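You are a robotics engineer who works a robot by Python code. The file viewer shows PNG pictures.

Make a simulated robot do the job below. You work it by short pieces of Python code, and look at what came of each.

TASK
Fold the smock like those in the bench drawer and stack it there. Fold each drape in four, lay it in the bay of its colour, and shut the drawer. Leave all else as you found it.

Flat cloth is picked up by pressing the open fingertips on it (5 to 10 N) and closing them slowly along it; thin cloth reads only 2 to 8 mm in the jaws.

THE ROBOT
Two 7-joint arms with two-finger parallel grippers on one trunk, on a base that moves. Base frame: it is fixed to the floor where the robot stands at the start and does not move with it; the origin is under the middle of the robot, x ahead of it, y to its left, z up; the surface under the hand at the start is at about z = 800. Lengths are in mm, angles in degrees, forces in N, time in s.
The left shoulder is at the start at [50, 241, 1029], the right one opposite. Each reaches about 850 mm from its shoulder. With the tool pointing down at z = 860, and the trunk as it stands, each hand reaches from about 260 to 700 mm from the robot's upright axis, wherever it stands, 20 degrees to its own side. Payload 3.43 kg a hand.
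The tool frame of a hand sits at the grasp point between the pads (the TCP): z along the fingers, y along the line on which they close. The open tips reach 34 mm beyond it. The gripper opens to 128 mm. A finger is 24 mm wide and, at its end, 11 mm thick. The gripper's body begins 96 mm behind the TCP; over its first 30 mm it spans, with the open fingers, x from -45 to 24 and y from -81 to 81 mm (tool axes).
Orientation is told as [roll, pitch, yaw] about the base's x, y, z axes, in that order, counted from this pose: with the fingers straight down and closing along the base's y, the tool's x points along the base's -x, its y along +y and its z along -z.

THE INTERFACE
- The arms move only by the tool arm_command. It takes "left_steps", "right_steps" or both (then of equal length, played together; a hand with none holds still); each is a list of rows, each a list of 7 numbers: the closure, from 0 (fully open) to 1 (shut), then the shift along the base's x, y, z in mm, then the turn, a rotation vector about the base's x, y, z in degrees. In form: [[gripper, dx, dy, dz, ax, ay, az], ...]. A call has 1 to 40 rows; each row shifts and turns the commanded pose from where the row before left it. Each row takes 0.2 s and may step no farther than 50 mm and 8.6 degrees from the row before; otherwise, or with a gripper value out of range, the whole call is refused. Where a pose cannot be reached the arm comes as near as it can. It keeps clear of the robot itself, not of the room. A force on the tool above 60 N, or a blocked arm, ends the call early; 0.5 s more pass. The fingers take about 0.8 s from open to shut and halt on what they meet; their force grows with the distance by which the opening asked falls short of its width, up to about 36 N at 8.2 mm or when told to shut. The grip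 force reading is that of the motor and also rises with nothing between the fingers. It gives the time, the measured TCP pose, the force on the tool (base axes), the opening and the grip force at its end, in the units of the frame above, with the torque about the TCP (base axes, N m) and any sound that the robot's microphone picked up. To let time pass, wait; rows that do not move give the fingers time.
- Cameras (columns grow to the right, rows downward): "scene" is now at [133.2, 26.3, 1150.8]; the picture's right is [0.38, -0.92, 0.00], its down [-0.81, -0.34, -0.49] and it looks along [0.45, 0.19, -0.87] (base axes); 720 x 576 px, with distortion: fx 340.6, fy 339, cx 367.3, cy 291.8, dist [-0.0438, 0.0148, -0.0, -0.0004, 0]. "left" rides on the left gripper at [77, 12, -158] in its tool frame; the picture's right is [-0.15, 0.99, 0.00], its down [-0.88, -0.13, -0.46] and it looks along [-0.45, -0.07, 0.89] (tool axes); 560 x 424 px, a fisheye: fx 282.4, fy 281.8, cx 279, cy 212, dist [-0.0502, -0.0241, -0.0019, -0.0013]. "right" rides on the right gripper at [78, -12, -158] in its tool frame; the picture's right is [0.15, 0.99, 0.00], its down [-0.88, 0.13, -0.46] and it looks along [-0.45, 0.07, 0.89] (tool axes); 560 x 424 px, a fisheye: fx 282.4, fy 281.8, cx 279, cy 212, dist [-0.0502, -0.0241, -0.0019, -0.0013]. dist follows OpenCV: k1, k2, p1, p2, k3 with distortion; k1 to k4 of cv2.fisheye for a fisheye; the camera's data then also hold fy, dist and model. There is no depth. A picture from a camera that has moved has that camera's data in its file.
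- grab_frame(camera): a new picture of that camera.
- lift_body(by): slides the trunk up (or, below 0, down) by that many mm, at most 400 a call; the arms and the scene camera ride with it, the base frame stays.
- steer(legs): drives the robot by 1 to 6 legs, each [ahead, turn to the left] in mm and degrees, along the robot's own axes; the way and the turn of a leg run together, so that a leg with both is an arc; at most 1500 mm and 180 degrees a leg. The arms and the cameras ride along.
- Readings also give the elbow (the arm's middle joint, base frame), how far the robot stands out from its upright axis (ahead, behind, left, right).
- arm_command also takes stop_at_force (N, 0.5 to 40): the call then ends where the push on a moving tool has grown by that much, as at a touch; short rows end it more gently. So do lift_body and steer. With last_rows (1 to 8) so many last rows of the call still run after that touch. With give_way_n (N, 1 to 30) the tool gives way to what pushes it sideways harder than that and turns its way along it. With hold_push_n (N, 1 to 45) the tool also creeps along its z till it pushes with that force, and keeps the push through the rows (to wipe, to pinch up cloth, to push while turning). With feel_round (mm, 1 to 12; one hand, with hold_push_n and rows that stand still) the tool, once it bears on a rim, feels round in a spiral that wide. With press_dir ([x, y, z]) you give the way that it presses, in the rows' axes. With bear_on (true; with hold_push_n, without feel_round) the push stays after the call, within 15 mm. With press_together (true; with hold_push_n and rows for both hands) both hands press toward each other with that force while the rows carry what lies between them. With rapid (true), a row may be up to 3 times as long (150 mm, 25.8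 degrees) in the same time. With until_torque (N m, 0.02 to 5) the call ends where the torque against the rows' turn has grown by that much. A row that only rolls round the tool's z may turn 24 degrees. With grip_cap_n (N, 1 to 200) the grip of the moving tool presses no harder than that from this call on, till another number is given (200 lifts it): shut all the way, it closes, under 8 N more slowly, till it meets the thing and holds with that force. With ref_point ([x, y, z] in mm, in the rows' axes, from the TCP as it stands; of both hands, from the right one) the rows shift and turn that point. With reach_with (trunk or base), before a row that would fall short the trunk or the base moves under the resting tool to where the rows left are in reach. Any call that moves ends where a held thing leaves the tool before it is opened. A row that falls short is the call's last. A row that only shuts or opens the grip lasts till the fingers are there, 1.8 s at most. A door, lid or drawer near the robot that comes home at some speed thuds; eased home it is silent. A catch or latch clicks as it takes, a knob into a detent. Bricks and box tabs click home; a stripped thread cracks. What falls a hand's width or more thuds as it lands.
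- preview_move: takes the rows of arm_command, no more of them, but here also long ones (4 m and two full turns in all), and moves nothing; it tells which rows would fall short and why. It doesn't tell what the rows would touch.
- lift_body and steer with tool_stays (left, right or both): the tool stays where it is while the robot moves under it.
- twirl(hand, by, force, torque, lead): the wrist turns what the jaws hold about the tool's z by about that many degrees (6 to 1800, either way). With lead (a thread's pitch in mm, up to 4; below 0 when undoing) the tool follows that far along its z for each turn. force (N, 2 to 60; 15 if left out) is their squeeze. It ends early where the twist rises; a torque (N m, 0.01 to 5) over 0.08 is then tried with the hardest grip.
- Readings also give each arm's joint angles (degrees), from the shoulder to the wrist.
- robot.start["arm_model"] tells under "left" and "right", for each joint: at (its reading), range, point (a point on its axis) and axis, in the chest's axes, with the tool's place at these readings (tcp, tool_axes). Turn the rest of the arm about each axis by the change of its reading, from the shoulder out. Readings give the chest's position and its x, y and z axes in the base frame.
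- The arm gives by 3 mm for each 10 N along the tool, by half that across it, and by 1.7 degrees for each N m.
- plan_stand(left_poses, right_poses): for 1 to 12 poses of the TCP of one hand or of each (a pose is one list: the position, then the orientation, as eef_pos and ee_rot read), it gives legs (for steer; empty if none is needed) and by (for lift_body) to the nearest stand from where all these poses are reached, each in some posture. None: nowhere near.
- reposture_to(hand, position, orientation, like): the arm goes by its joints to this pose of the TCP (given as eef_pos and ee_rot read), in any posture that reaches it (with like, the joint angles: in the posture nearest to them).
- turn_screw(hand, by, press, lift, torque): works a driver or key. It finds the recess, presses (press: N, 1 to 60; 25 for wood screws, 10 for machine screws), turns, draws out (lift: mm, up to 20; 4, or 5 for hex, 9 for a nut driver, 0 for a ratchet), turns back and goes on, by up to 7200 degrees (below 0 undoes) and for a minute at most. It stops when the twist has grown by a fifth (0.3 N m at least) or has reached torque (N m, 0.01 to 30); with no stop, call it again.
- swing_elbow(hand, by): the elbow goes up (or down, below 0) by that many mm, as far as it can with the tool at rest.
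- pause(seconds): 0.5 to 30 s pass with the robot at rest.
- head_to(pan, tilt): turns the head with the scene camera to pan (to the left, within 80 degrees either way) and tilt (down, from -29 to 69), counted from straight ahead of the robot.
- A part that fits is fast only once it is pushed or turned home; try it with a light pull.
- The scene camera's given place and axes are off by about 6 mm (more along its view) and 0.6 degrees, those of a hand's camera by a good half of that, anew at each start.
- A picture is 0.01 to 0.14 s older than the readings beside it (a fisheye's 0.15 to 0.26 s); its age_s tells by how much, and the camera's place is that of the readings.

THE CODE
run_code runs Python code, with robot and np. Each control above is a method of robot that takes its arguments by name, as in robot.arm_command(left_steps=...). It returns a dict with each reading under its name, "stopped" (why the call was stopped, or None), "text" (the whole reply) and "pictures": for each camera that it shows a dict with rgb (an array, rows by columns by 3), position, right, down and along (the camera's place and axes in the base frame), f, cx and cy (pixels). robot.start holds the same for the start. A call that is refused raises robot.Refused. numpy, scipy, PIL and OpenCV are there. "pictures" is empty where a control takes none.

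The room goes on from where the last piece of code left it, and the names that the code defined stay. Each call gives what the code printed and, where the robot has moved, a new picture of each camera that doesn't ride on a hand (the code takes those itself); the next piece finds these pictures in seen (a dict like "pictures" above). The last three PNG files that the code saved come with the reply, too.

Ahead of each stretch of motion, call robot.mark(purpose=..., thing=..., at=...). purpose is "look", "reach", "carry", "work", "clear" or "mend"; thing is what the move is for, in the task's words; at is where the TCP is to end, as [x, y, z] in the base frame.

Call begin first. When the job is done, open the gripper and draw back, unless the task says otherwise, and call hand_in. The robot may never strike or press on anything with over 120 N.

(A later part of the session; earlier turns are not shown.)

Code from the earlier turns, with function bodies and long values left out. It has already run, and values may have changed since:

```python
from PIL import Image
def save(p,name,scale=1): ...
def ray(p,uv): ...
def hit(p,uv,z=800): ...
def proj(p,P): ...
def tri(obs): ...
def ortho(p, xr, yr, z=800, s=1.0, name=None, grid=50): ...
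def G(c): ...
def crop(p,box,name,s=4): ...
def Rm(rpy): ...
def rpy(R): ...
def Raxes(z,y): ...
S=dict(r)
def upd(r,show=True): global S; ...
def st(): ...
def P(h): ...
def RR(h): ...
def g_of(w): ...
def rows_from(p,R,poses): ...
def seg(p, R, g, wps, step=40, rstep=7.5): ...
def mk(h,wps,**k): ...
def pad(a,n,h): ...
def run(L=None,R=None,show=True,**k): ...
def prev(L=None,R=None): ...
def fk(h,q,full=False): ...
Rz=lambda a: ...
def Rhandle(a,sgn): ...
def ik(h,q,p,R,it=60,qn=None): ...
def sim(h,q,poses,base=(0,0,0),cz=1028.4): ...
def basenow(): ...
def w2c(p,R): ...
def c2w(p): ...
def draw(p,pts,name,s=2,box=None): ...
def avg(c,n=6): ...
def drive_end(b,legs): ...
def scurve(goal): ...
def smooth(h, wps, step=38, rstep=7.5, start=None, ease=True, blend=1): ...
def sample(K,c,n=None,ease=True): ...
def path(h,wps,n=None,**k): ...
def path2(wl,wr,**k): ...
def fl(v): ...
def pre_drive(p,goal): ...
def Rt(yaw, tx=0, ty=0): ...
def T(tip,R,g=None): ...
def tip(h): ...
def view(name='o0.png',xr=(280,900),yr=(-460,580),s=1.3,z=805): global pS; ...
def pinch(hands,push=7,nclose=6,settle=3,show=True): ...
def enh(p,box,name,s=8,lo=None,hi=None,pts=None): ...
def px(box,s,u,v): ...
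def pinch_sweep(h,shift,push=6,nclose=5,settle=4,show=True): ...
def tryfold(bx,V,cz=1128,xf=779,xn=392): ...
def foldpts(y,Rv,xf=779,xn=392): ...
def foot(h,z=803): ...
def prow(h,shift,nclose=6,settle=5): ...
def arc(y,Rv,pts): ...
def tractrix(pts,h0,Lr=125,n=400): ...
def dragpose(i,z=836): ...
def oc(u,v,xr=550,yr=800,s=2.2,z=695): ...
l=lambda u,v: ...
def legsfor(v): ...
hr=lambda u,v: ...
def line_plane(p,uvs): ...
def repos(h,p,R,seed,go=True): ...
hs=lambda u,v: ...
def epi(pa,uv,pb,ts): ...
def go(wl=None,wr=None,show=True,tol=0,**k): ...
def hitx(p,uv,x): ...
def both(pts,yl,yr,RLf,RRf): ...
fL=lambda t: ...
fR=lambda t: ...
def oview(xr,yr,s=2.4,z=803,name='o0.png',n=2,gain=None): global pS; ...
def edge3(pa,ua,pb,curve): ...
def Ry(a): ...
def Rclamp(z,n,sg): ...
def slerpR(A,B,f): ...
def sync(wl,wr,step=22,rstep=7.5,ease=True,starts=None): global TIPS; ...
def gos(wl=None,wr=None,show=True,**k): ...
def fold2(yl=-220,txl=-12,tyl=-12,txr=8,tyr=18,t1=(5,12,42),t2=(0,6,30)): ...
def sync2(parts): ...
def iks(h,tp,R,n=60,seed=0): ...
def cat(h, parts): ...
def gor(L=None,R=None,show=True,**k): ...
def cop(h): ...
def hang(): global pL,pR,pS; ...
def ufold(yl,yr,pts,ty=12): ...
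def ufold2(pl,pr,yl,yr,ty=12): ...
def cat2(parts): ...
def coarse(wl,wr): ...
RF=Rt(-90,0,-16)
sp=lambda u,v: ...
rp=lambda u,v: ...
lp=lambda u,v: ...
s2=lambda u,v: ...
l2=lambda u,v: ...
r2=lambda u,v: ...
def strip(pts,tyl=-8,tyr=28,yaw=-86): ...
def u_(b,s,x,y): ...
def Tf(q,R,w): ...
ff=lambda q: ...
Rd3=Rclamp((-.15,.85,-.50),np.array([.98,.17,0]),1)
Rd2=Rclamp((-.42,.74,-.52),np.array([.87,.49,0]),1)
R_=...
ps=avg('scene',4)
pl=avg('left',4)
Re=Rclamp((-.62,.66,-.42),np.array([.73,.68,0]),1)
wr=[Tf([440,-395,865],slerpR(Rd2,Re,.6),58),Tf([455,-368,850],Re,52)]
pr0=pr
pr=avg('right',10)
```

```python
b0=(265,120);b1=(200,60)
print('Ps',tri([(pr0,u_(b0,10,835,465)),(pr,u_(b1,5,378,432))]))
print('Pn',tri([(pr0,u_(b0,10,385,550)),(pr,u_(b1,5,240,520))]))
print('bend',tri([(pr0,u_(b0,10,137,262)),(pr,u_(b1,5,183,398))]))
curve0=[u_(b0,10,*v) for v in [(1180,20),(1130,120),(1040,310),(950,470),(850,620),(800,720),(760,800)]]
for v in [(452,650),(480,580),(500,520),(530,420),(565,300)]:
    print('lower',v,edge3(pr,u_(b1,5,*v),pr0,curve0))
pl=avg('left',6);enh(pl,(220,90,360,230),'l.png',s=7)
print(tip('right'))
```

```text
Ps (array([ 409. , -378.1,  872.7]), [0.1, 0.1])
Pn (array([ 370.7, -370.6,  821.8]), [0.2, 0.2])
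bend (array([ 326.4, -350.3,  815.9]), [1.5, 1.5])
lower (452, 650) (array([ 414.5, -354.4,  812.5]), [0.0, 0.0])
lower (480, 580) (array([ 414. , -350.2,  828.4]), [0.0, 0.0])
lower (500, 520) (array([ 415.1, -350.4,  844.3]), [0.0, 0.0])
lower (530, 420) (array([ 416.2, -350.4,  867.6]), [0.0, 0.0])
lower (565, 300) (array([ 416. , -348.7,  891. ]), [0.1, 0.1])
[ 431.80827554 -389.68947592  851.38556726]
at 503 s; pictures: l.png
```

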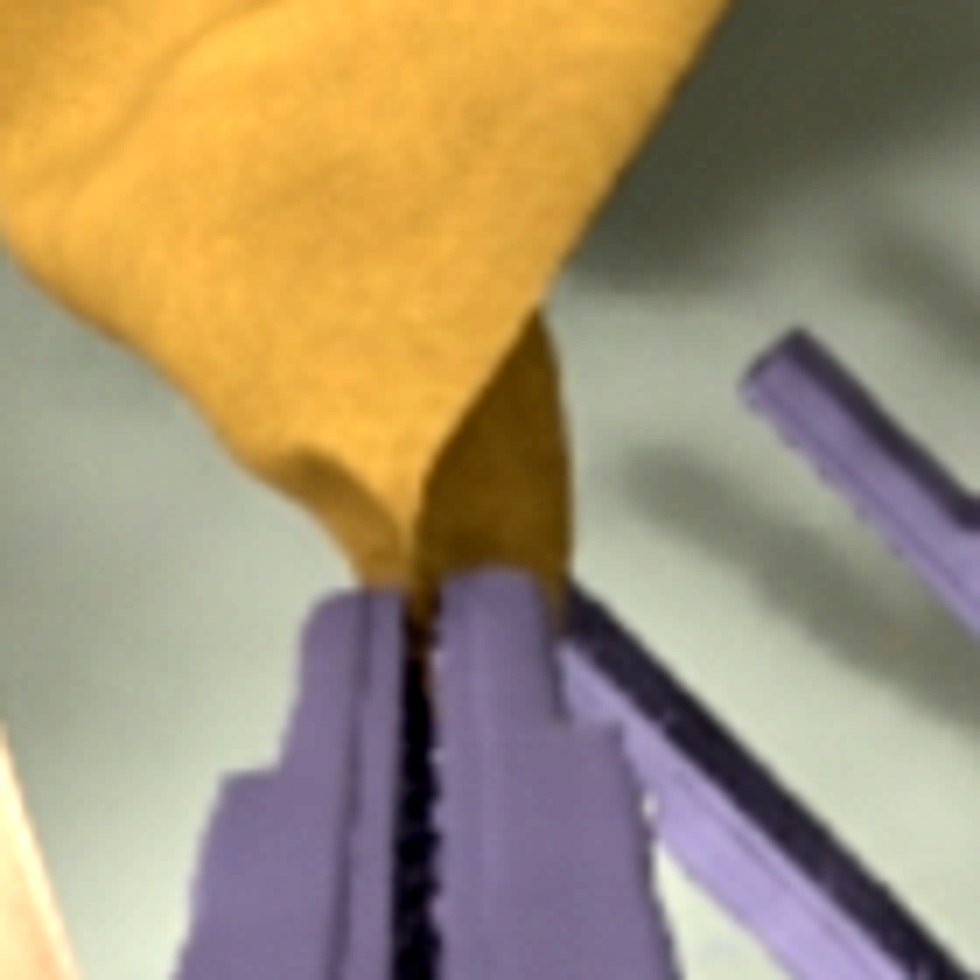

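```python
c1=np.array([388,-353,834.])
Re=Rclamp((-.63,.65,-.42),np.array([.72,.70,0]),1)
wr=[T(c1+5*Re[:,1]-25*Re[:,2],Re,g_of(58)),T(c1+4*Re[:,1],Re,g_of(58))]
robot.mark(purpose="reach",thing="yellow drape",at=fl(wr[-1][0]))
ok=gos(None,wr,step=12)
pr=avg('right',8);enh(pr,(190,60,410,300),'r.png',s=4,lo=10,hi=170)
pl=avg('left',6);enh(pl,(220,90,360,230),'l.png',s=6)
```

```text
t 504.6 stopped None base [25.6, -252.7, 0.3] chest [27.5, -253.9, 1185.8]
  left [398.2, -329.1, 999.4] [-0.1, -16.3, -90.0] F [-0.8, 0.4, -0.2] w 1.8 g 35.8 q [82.0, 10.4, -74.8, 103.3, 85.1, -88.9, 1.0] elb [381.3, 26.6, 1149.1]
  right [411.4, -372.7, 847.4] [0.0, 65.2, -46.3] F [-0.1, -0.8, 0.9] w 57.7 g 0.0 q [76.7, 32.7, -116.2, 64.0, -21.9, 84.4, -125.9] elb [340.7, -644.4, 1116.2]
  > right joints allow a turn about the tool's z of: [310.0, -50.0]
  > stops so far: 1
at 505 s; pictures: scene, r.png, l.png
```

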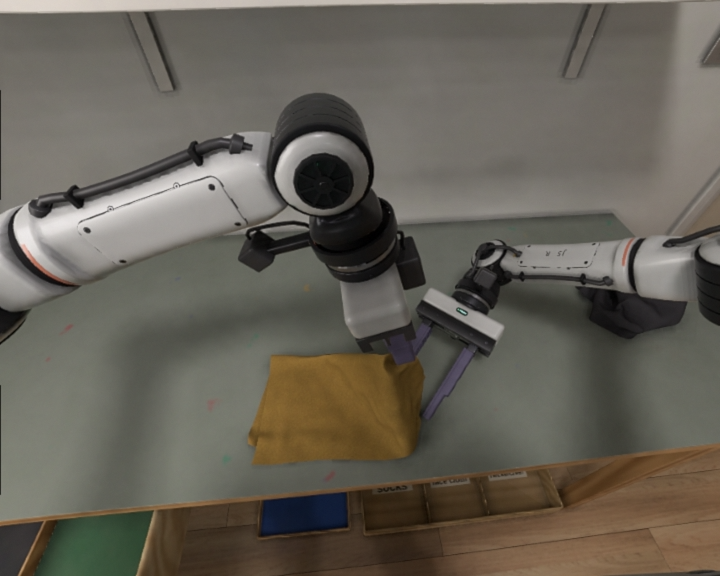

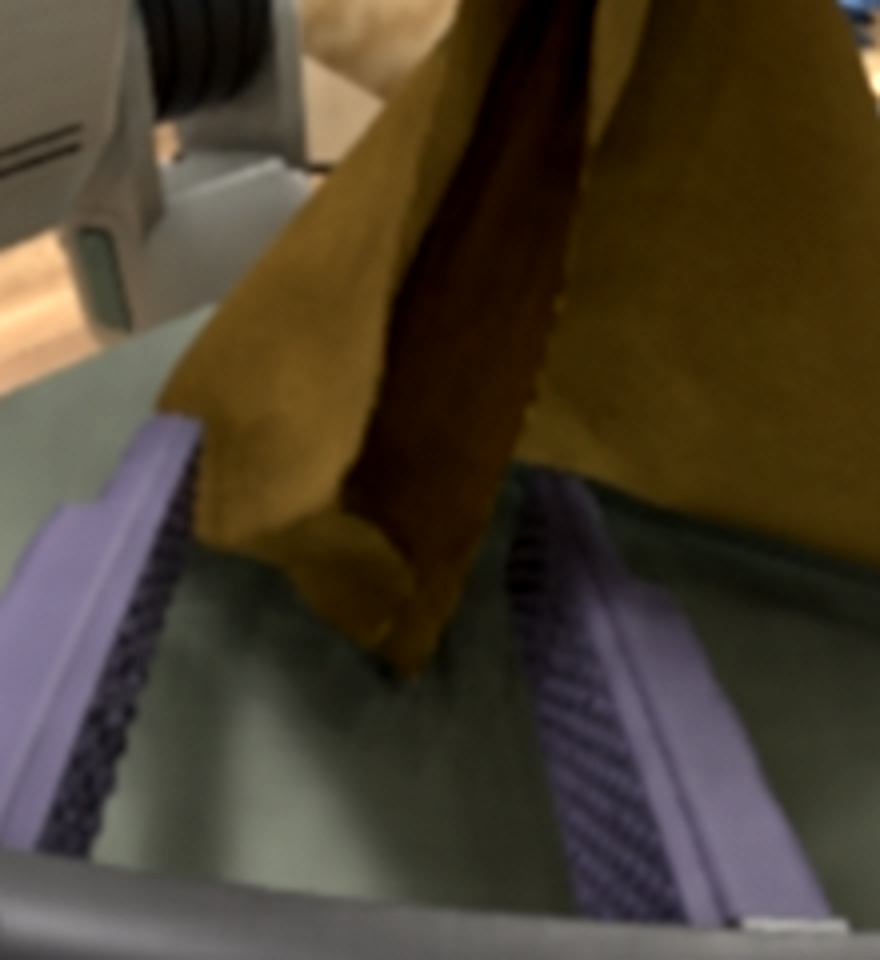

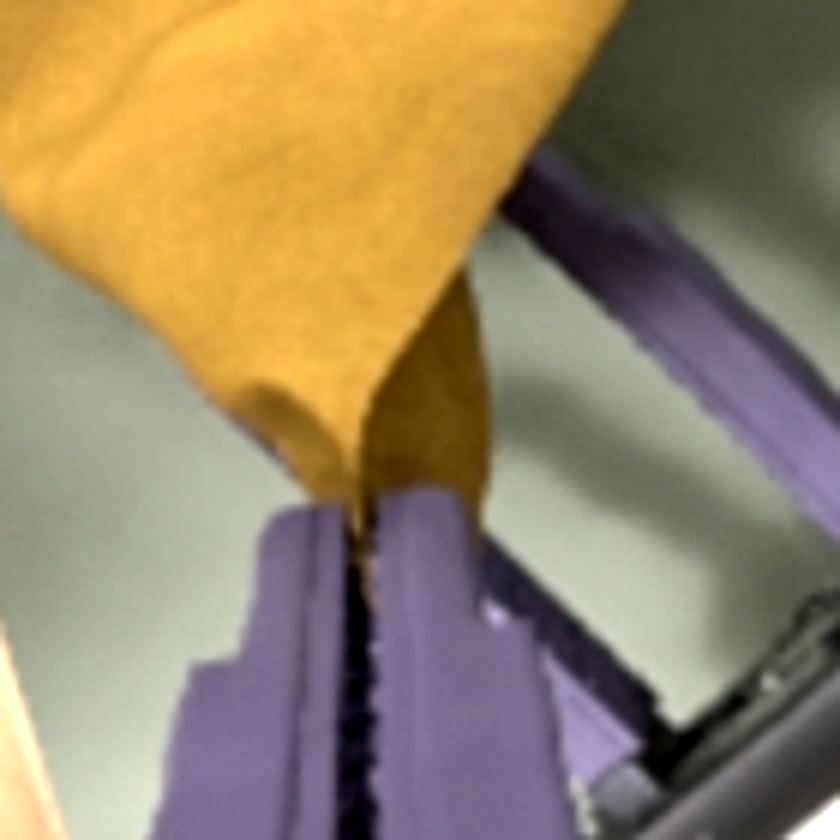

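```python
robot.mark(purpose="reach",thing="yellow drape",at=fl(P('right')))
L,R_=sync(None,[T(c1-3*Re[:,1],Re,1)],step=1.6,ease=False);R_+=[[1,0,0,0,0,0,0]]
ok=gor(None,R_)
pr=avg('right',4);enh(pr,(190,60,410,300),'r0.png',s=3,lo=10,hi=170)
Rc2=Rclamp((.25,.80,-.55),np.array([.85,-.45,-.27]),1)
if ok and S['right_width']>2.5:
    robot.mark(purpose="work",thing="yellow drape",at=[332,-440,862])
    wl=[T([408,-356,953],RF,1),T([430,-378,925],Rt(-95,0,-16),1)]
    wr=[T([366,-390,840],slerpR(Re,Rc2,.45),1),T([340,-408,843],Rc2,1)]
    ok=gos(wl,wr,step=16)
ps=avg('scene',4);enh(ps,(220,280,520,490),'s.png',s=4)
pr=avg('right',4);enh(pr,(120,20,460,300),'r.png',s=3)
print(tip('left'),tip('right'),np.linalg.norm(tip('left')-tip('right')))
```

```text
t 506.2 stopped None base [25.6, -252.7, 0.3] chest [27.5, -253.9, 1185.8]
  left [398.2, -329.2, 999.3] [-0.1, -16.3, -90.0] F [-0.1, 0.1, 0.3] w 1.8 g 35.9 q [82.0, 10.4, -74.8, 103.3, 85.1, -88.9, 1.0] elb [381.3, 26.6, 1149.1]
  right [409.1, -377.7, 847.2] [1.0, 65.0, -45.0] F [0.5, 0.8, -0.2] w 2.5 g 35.7 q [77.0, 33.7, -116.1, 65.2, -22.6, 84.1, -126.2] elb [339.1, -648.2, 1118.3]
  > right joints allow a turn about the tool's z of: [310.0, -50.0]
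  > stops so far: 1
[ 398.14065884 -338.74265357  966.66666978] [ 387.73378591 -355.49461729  832.83316757] 135.27874040246724
at 506 s; pictures: scene, r0.png, s.png, r.png
```

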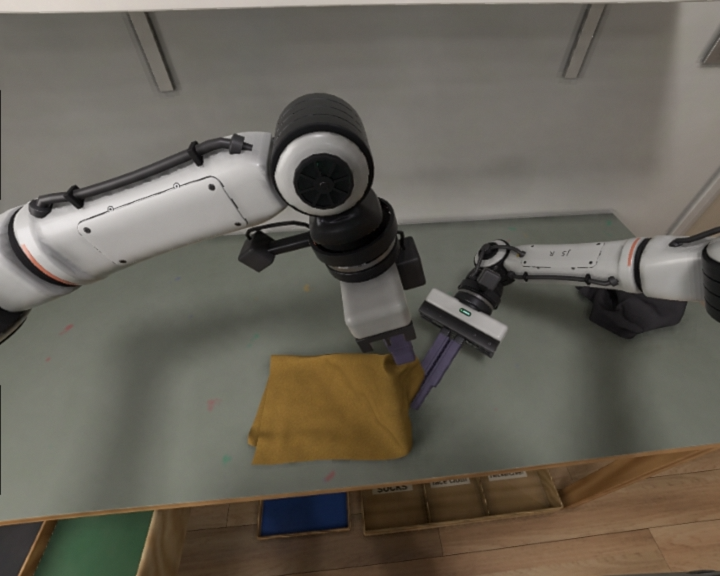

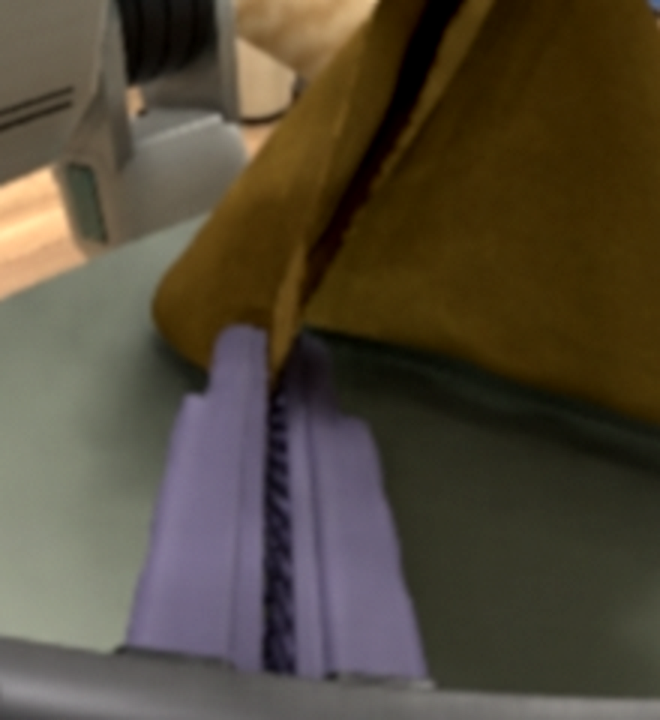

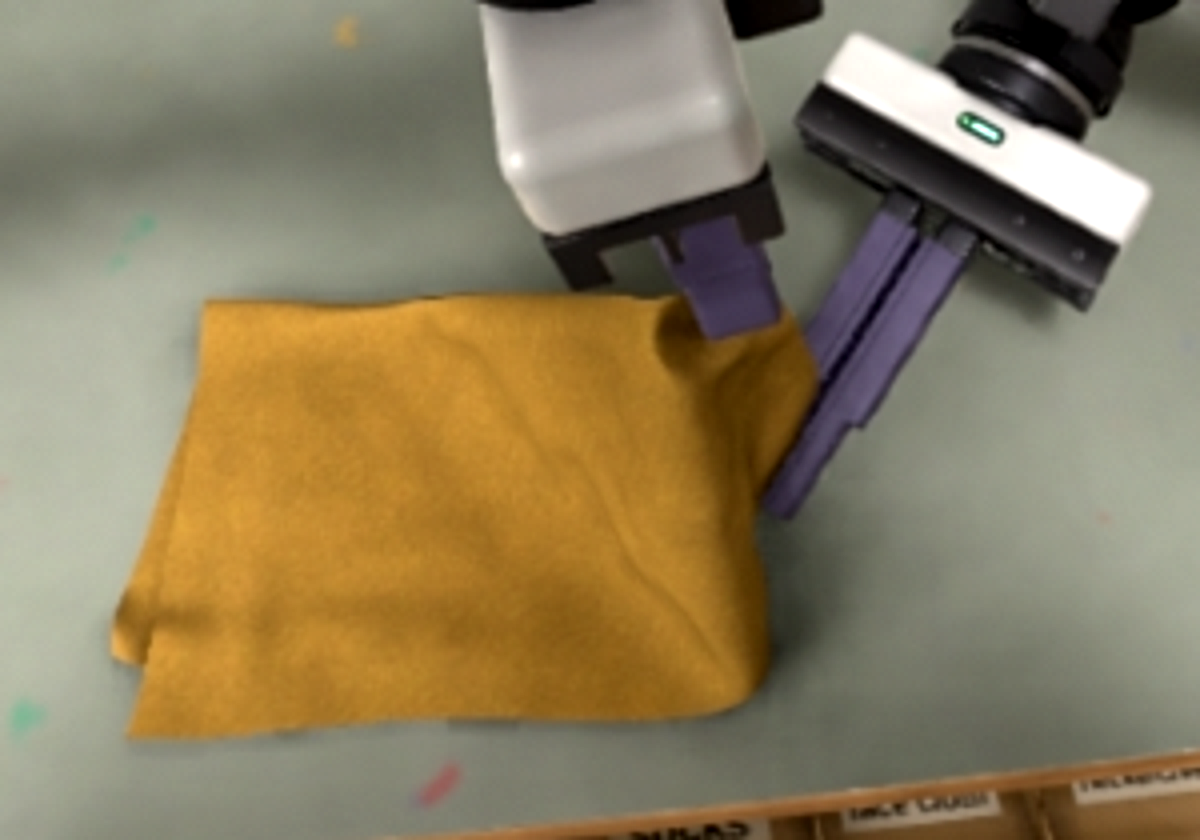

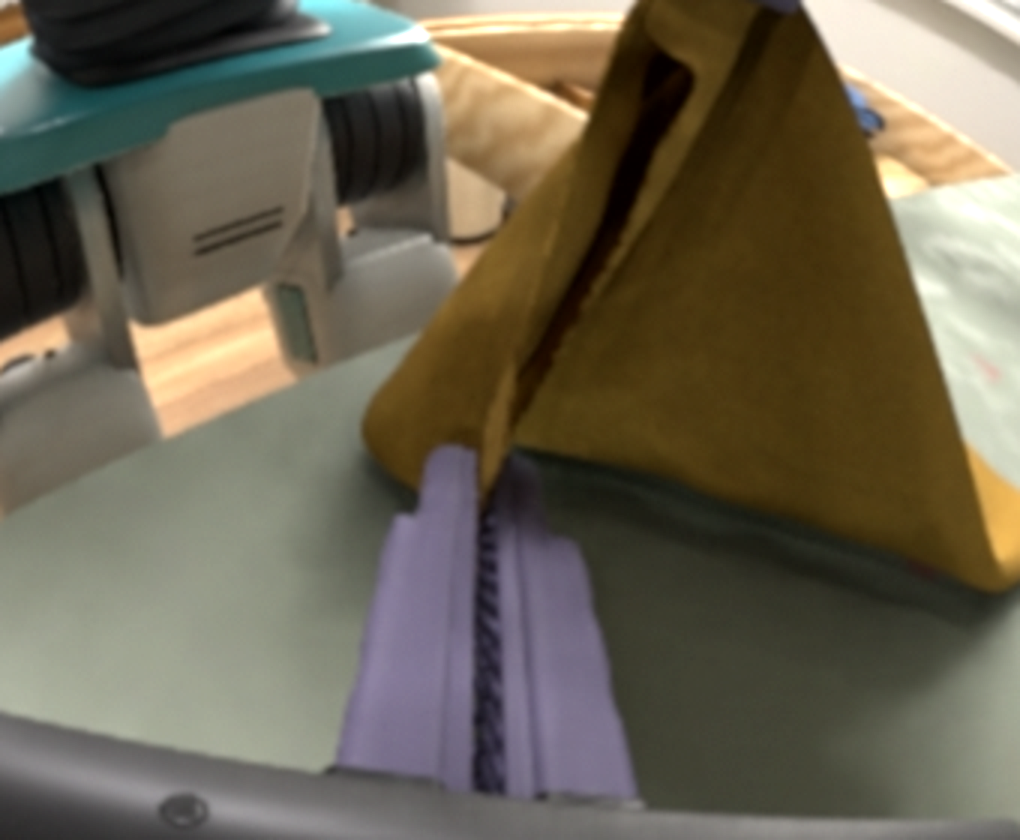

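```python
robot.mark(purpose="work",thing="yellow drape",at=[332,-435,865])
wl=[T([408,-356,953],RF,1),T([432,-378,925],Rt(-97,0,-16),1)]
wr=[T([366,-390,840],slerpR(Re,Rc2,.45),1),T([340,-405,845],Rc2,1)]
ok=gos(wl,wr,step=16)
ps=avg('scene',4);enh(ps,(220,280,520,490),'s.png',s=4)
pr=avg('right',4);enh(pr,(120,20,460,300),'r.png',s=3)
print(tip('left'),tip('right'),np.linalg.norm(tip('left')-tip('right')))
```

```text
t 509.2 stopped None base [25.6, -252.7, 0.3] chest [28.0, -253.3, 1184.2]
  left [430.4, -367.9, 956.5] [1.8, -15.8, -97.0] F [-3.1, -0.6, -0.7] w 1.8 g 36.3 q [79.5, 3.6, -78.7, 90.2, 81.1, -84.6, -12.2] elb [383.7, -10.2, 1131.9]
  right [330.6, -429.5, 865.0] [-27.2, 52.2, -140.1] F [3.0, 1.2, 0.9] w 2.5 g 35.5 q [85.1, 86.6, -130.9, 128.8, -35.9, 16.6, -78.7] elb [114.2, -801.1, 1167.0]
  > left joints allow a turn about the tool's z of: [160.0, -200.0]
  > right joints allow a turn about the tool's z of: [260.0, -90.0]
  > stops so far: 1
[ 430.33235315 -377.2141425   923.8007313 ] [ 338.96197964 -402.2501722   846.46559466] 122.29501746659203
at 509 s; pictures: scene, s.png, r.png
```

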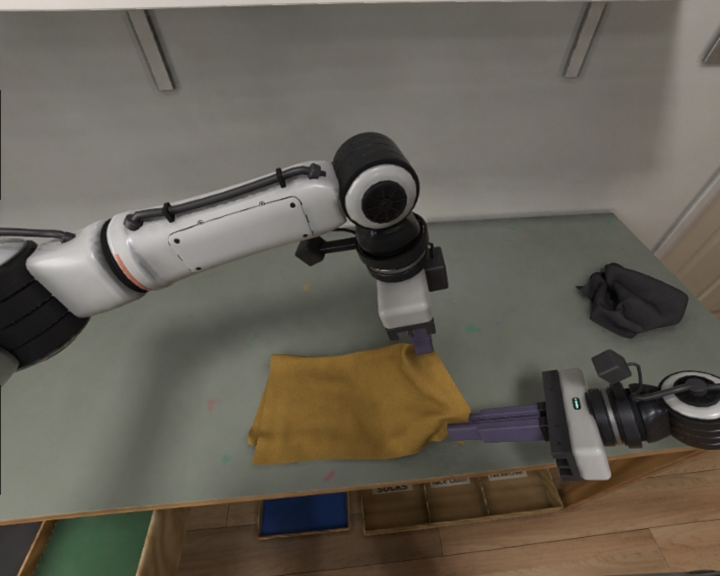

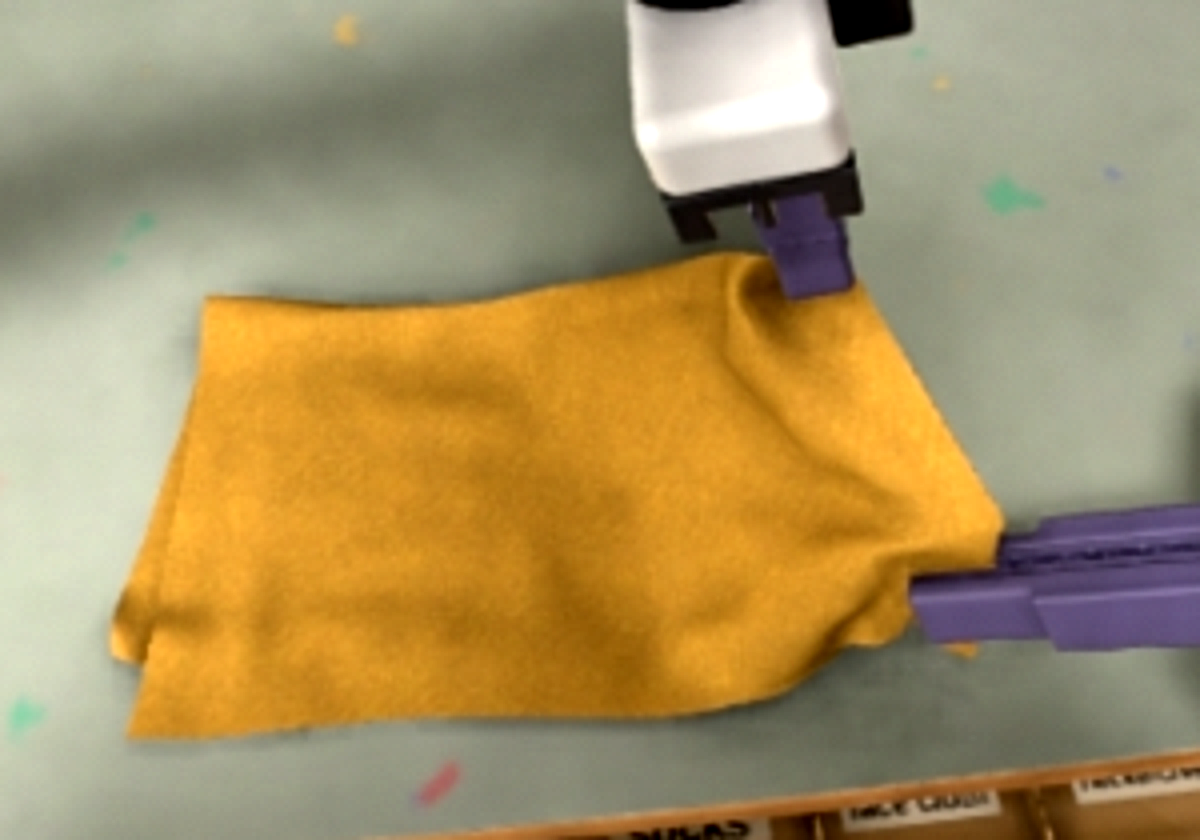

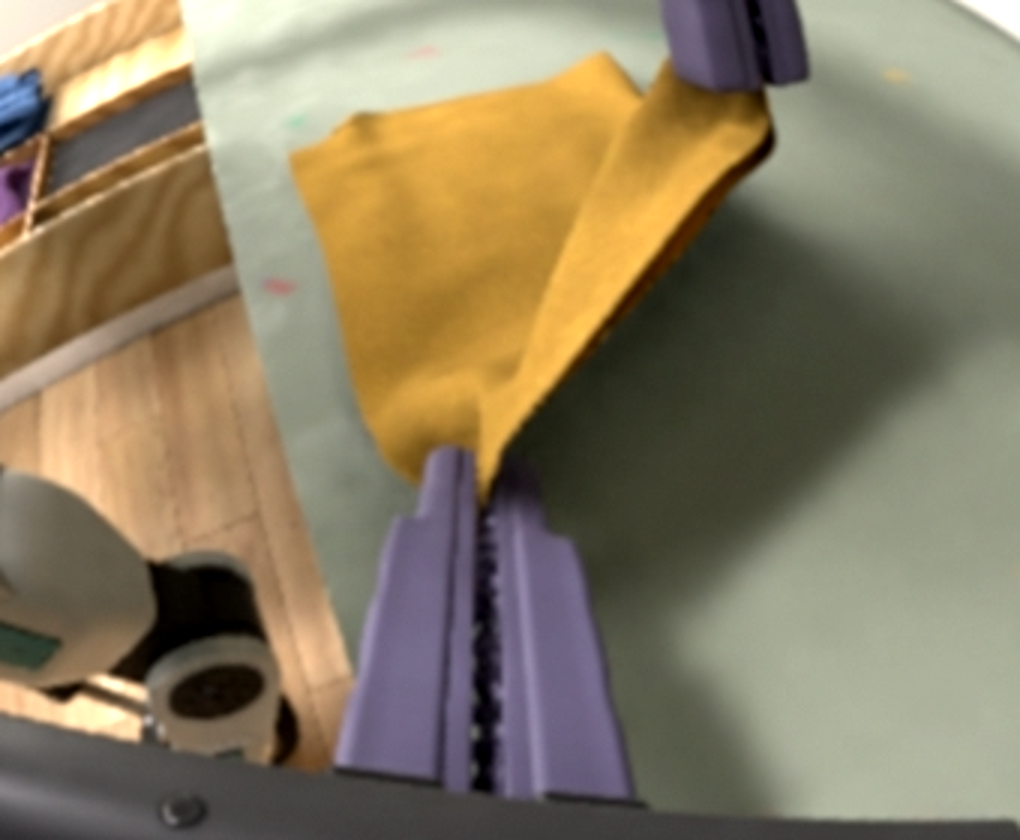

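```python
Rfin=Rt(-186,8,18);Rfin2=Rt(-186,9,24)
wl=[T([460,-358,922],Rt(-128,-5,-15),1),T([473,-285,930],Rt(-165,-10,-12),1),T([485,-205,893],Rt(-198,-12,-12),1),T([491,-168,850],Rt(-213,-12,-12),1),T([495,-150,821],Rt(-216,-12,-12),1)]
wr=[T([353,-368,888],slerpR(Rc2,Rfin,.35),1),T([363,-282,918],slerpR(Rc2,Rfin,.72),1),T([375,-201,888],Rfin,1),T([381,-163,848],Rfin2,1),T([385,-143,821],Rfin2,1)]
robot.mark(purpose="work",thing="yellow drape",at=fl(wl[-1][0]))
ok=gos(wl,wr,step=16,rstep=7)
oview((260,620),(-440,0),s=2.2,z=805)
pl=avg('left',3);pr=avg('right',3)
Image.fromarray(np.hstack([pl['rgb'],pr['rgb']])).resize((1680,636)).save('l.png')
print(tip('left'),tip('right'),np.linalg.norm(tip('left')-tip('right')))
```

```text
NOT RUN 24 right hand would fall short: row 6, 7, 8, 9 (row 6: joint 4 at its end (1 is at the shoulder); short by 5.0 mm and 2.0 degrees; the last pose is in reach with the trunk moved by -50.0 mm; with reach_with the robot looks for a place from which the rows are in reach)
[ 430.33235315 -377.2141425   923.8007313 ] [ 338.96197964 -402.2501722   846.46559466] 122.29501746659203
at 509 s; pictures: scene, o0.png, l.png
```

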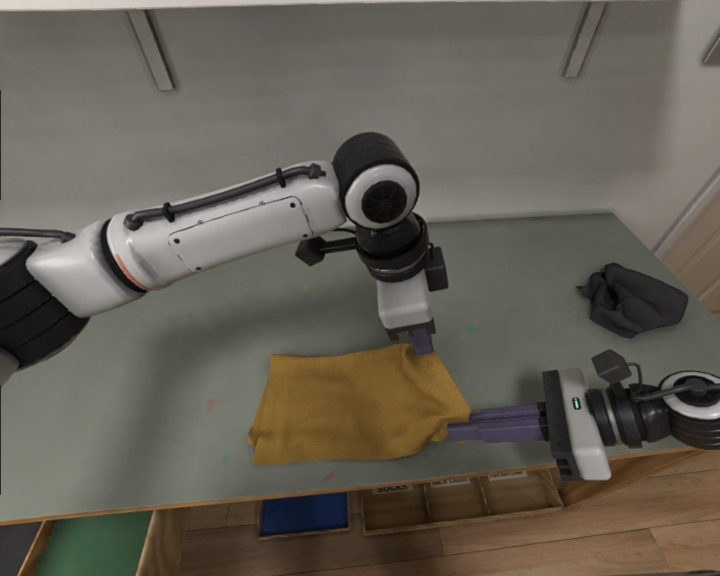

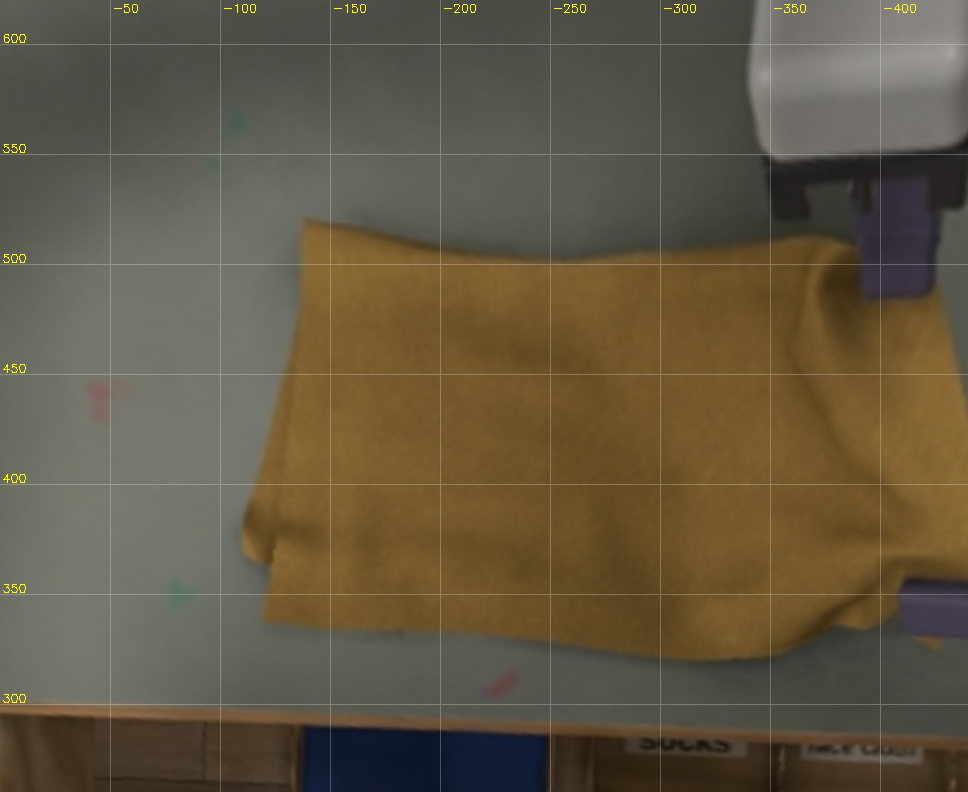

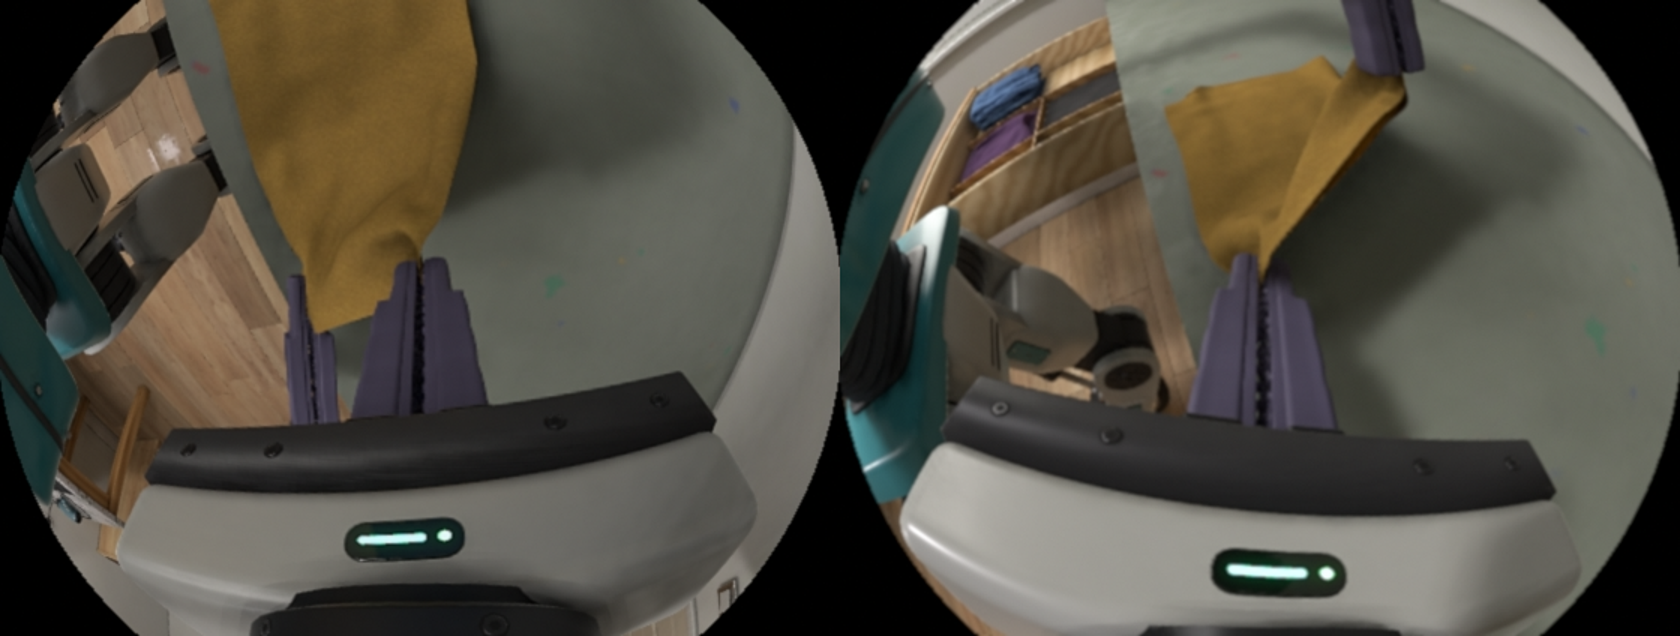

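```python
Ra=Rclamp((.08,.66,-.75),np.array([.55,-.65,-.5]),1);Rb=Rclamp((.04,.45,-.89),np.array([.15,-.9,-.4]),1)
wl=[T([466,-358,922],Rt(-128,-5,-15),1),T([476,-285,930],Rt(-165,-10,-12),1),T([485,-205,893],Rt(-198,-12,-12),1),T([491,-168,850],Rt(-213,-12,-12),1),T([495,-150,821],Rt(-216,-12,-12),1)]
wr=[T([360,-366,886],Ra,1),T([366,-282,917],Rb,1),T([375,-201,888],Rfin,1),T([381,-163,848],Rfin2,1),T([385,-143,821],Rfin2,1)]
robot.mark(purpose="work",thing="yellow drape",at=fl(wl[-1][0]))
ok=gos(wl,wr,step=16,rstep=7)
oview((260,620),(-440,0),s=2.2,z=805)
pl=avg('left',3);pr=avg('right',3)
Image.fromarray(np.hstack([pl['rgb'],pr['rgb']])).resize((1680,636)).save('l.png')
print(tip('left'),tip('right'),np.linalg.norm(tip('left')-tip('right')))
```

```text
t 514.5 stopped None base [25.6, -252.7, 0.3] chest [28.1, -252.1, 1180.0]
  left [501.4, -143.8, 854.5] [17.5, -2.6, 143.6] F [-4.4, -1.9, 2.0] w 2.3 g 35.6 q [70.0, 28.9, -77.3, 80.1, 90.0, -88.3, -167.4] elb [342.6, 123.5, 1085.8]
  right [383.6, -156.8, 851.0] [-24.9, 6.4, 173.0] F [4.5, 0.8, -1.9] w 2.5 g 35.8 q [92.2, 9.6, -114.1, 111.0, -115.7, 46.9, 118.8] elb [387.4, -524.4, 1183.1]
  > left joints allow a turn about the tool's z of: [0.0, -340.0]
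  > right joints allow a turn about the tool's z of: [110.0, -160.0]
  > stops so far: 1
[ 494.14892255 -151.15633806  822.10700437] [ 388.75660823 -143.01042944  820.35269775] 105.72120570890172
at 515 s; pictures: scene, o0.png, l.png
```

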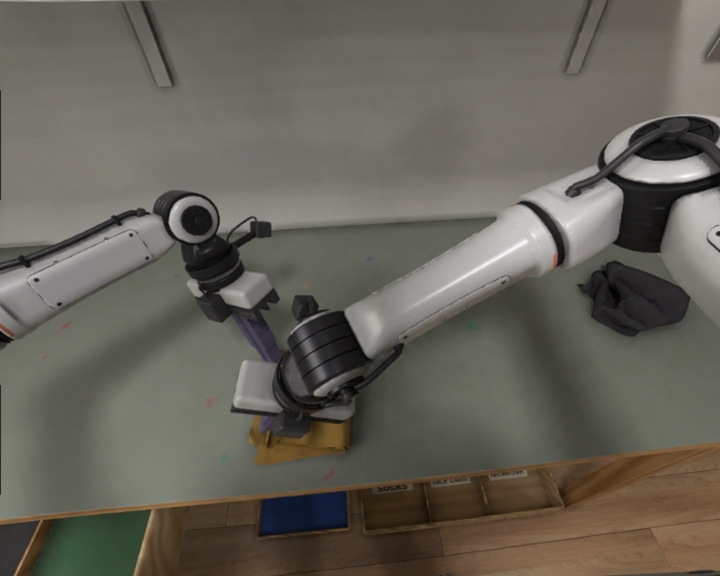

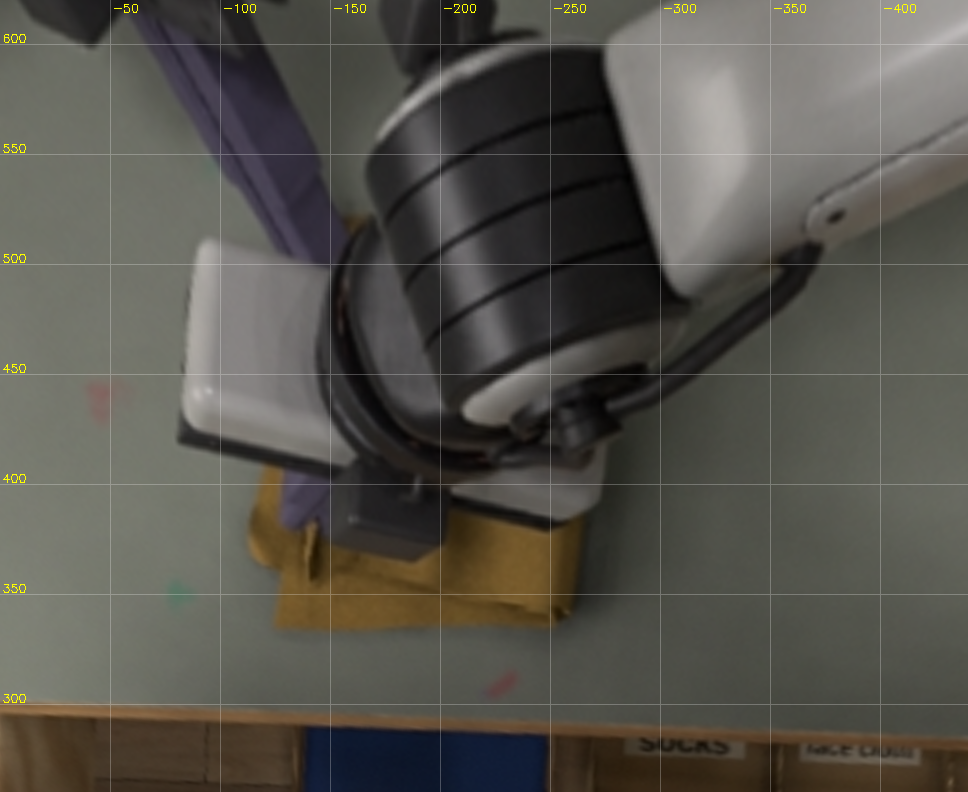

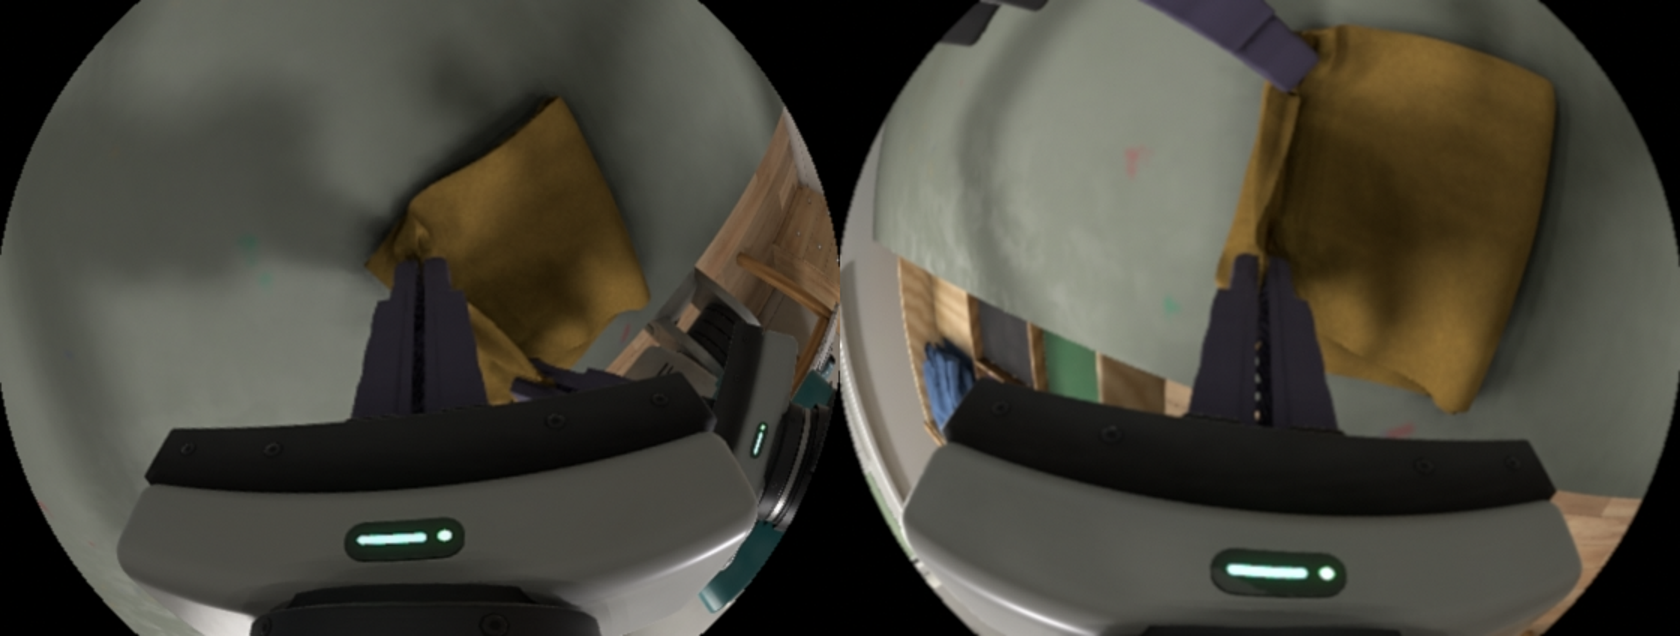

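```python
pl=avg('left',8);pr=avg('right',8);ps=avg('scene',6)
enh(pl,(220,40,460,290),'l.png',s=4,lo=5,hi=130)
enh(pr,(230,0,500,290),'r.png',s=3.5 and 4,lo=5,hi=130)
enh(ps,(235,400,375,480),'s.png',s=8)
```

```text
at 515 s; pictures: l.png, r.png, s.png
```

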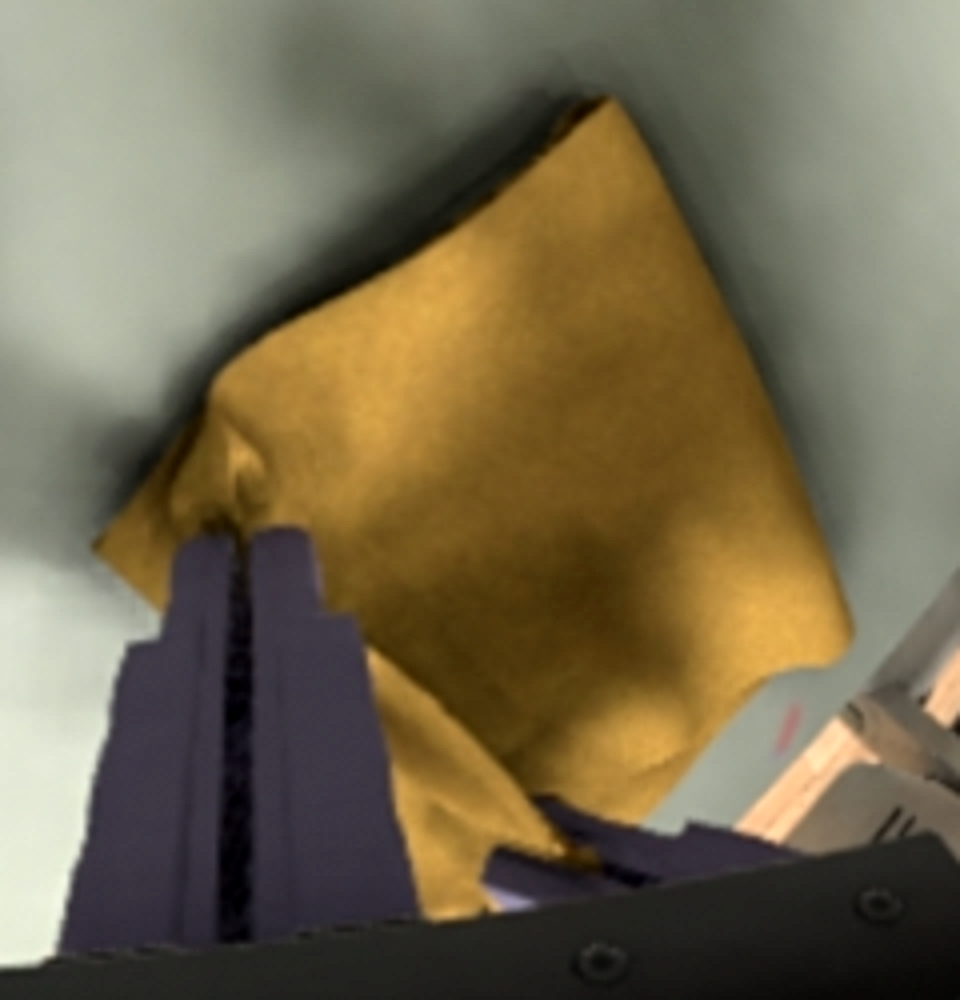

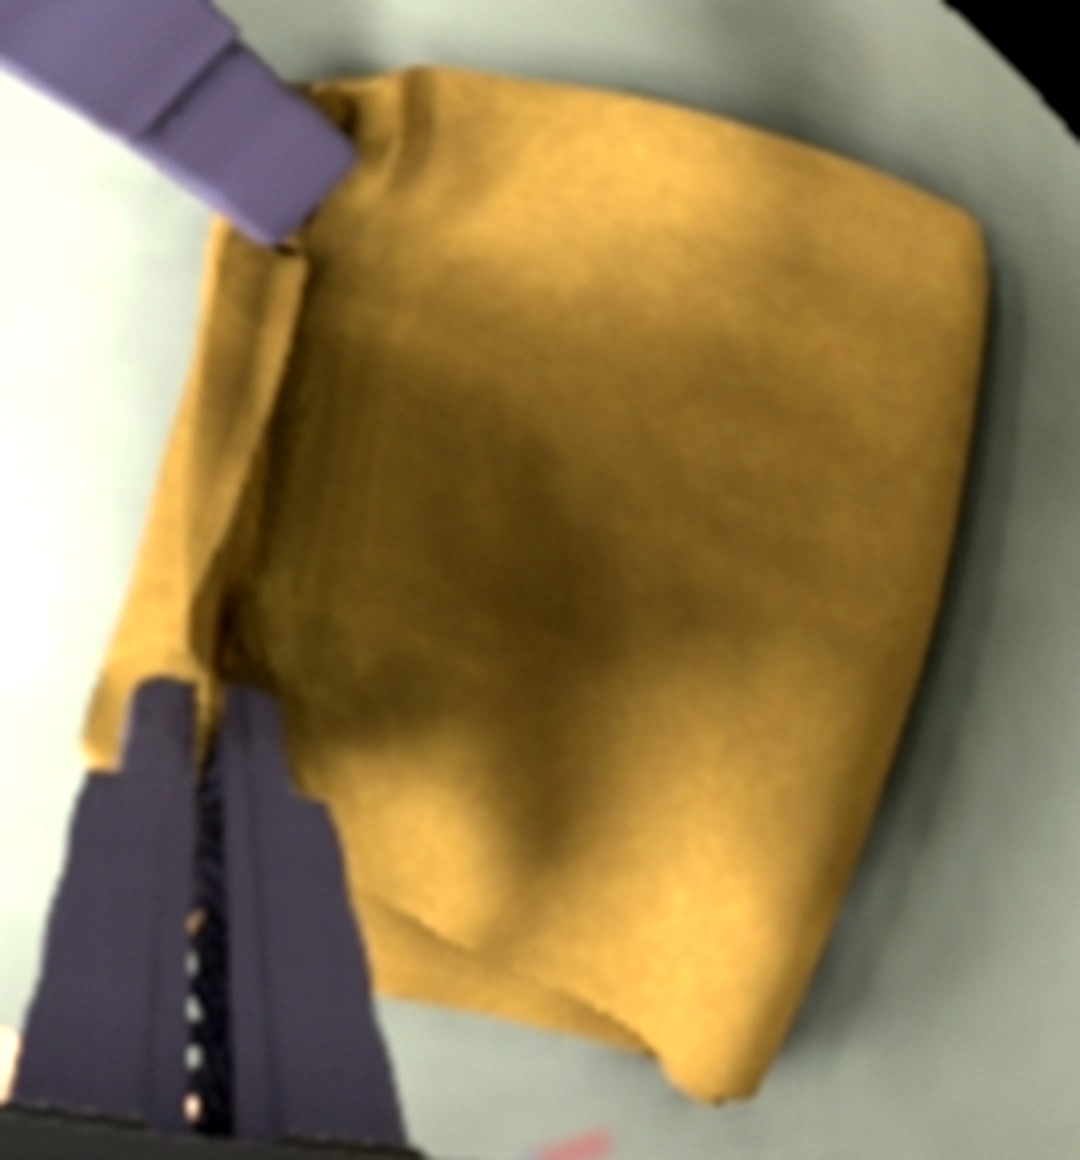

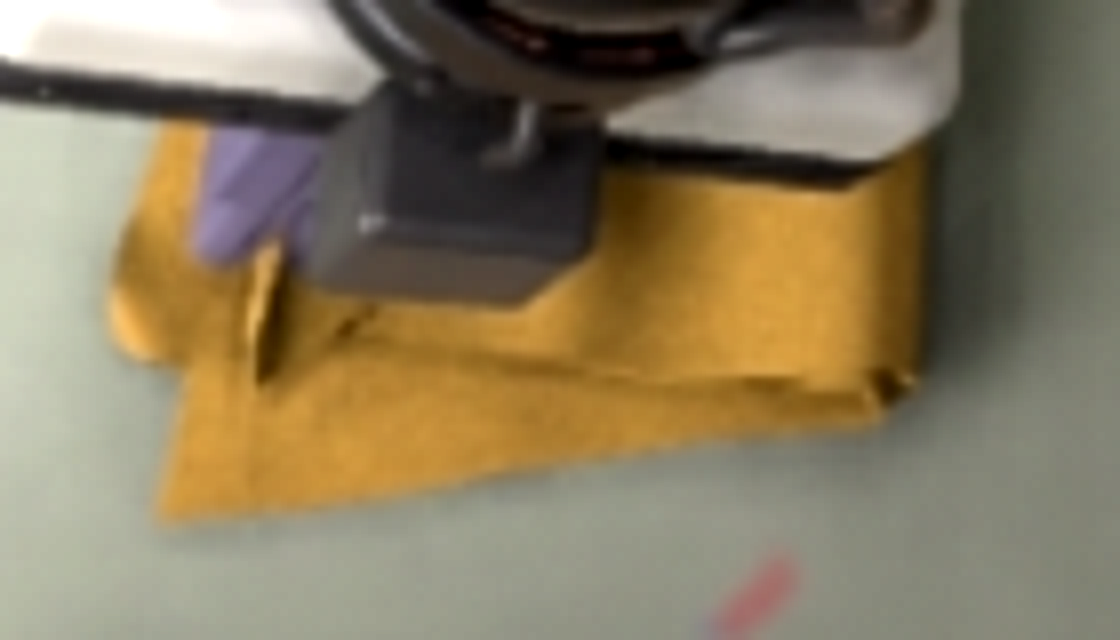

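```python
bL=(220,40);bR=(230,0);bS=(235,400)
print('far fold2',tri([(pl,u_(bL,4,610,97)),(pr,u_(bR,4,980,220))]))
print('near fold2',tri([(pl,u_(bL,4,850,645)),(pr,u_(bR,4,745,1097))]),tri([(ps,u_(bS,8,905,395)),(pr,u_(bR,4,745,1097))]))
print('far-left',hit(pl,u_(bL,4,93,545),808))
print('far kink',tri([(pl,u_(bL,4,213,385)),(pr,u_(bR,4,420,67))]))
print('near-left top',hit(ps,u_(bS,8,160,520),805),'near-left low',hit(ps,u_(bS,8,115,340),805))
print('corner in jaws',hit(ps,u_(bS,8,262,385),825))
```

```text
far fold2 (array([ 509.8, -276.7,  817.3]), [3.2, 3.2])
near fold2 (array([ 340.8, -255.5,  813.8]), [2.1, 2.1]) (array([ 338.6, -257.7,  808.2]), [0.8, 0.8])
far-left [[ 517.04480732 -138.06738789  808.        ]]
far kink (array([ 523.6, -174.3,  815. ]), [0.2, 0.2])
near-left top [[ 334.90822023 -125.01452008  805.        ]] near-left low [[ 367.44299266 -114.40162108  805.        ]]
corner in jaws [[ 349.13866204 -146.39439139  825.        ]]
at 515 s; pictures: none, as the robot has not moved
```

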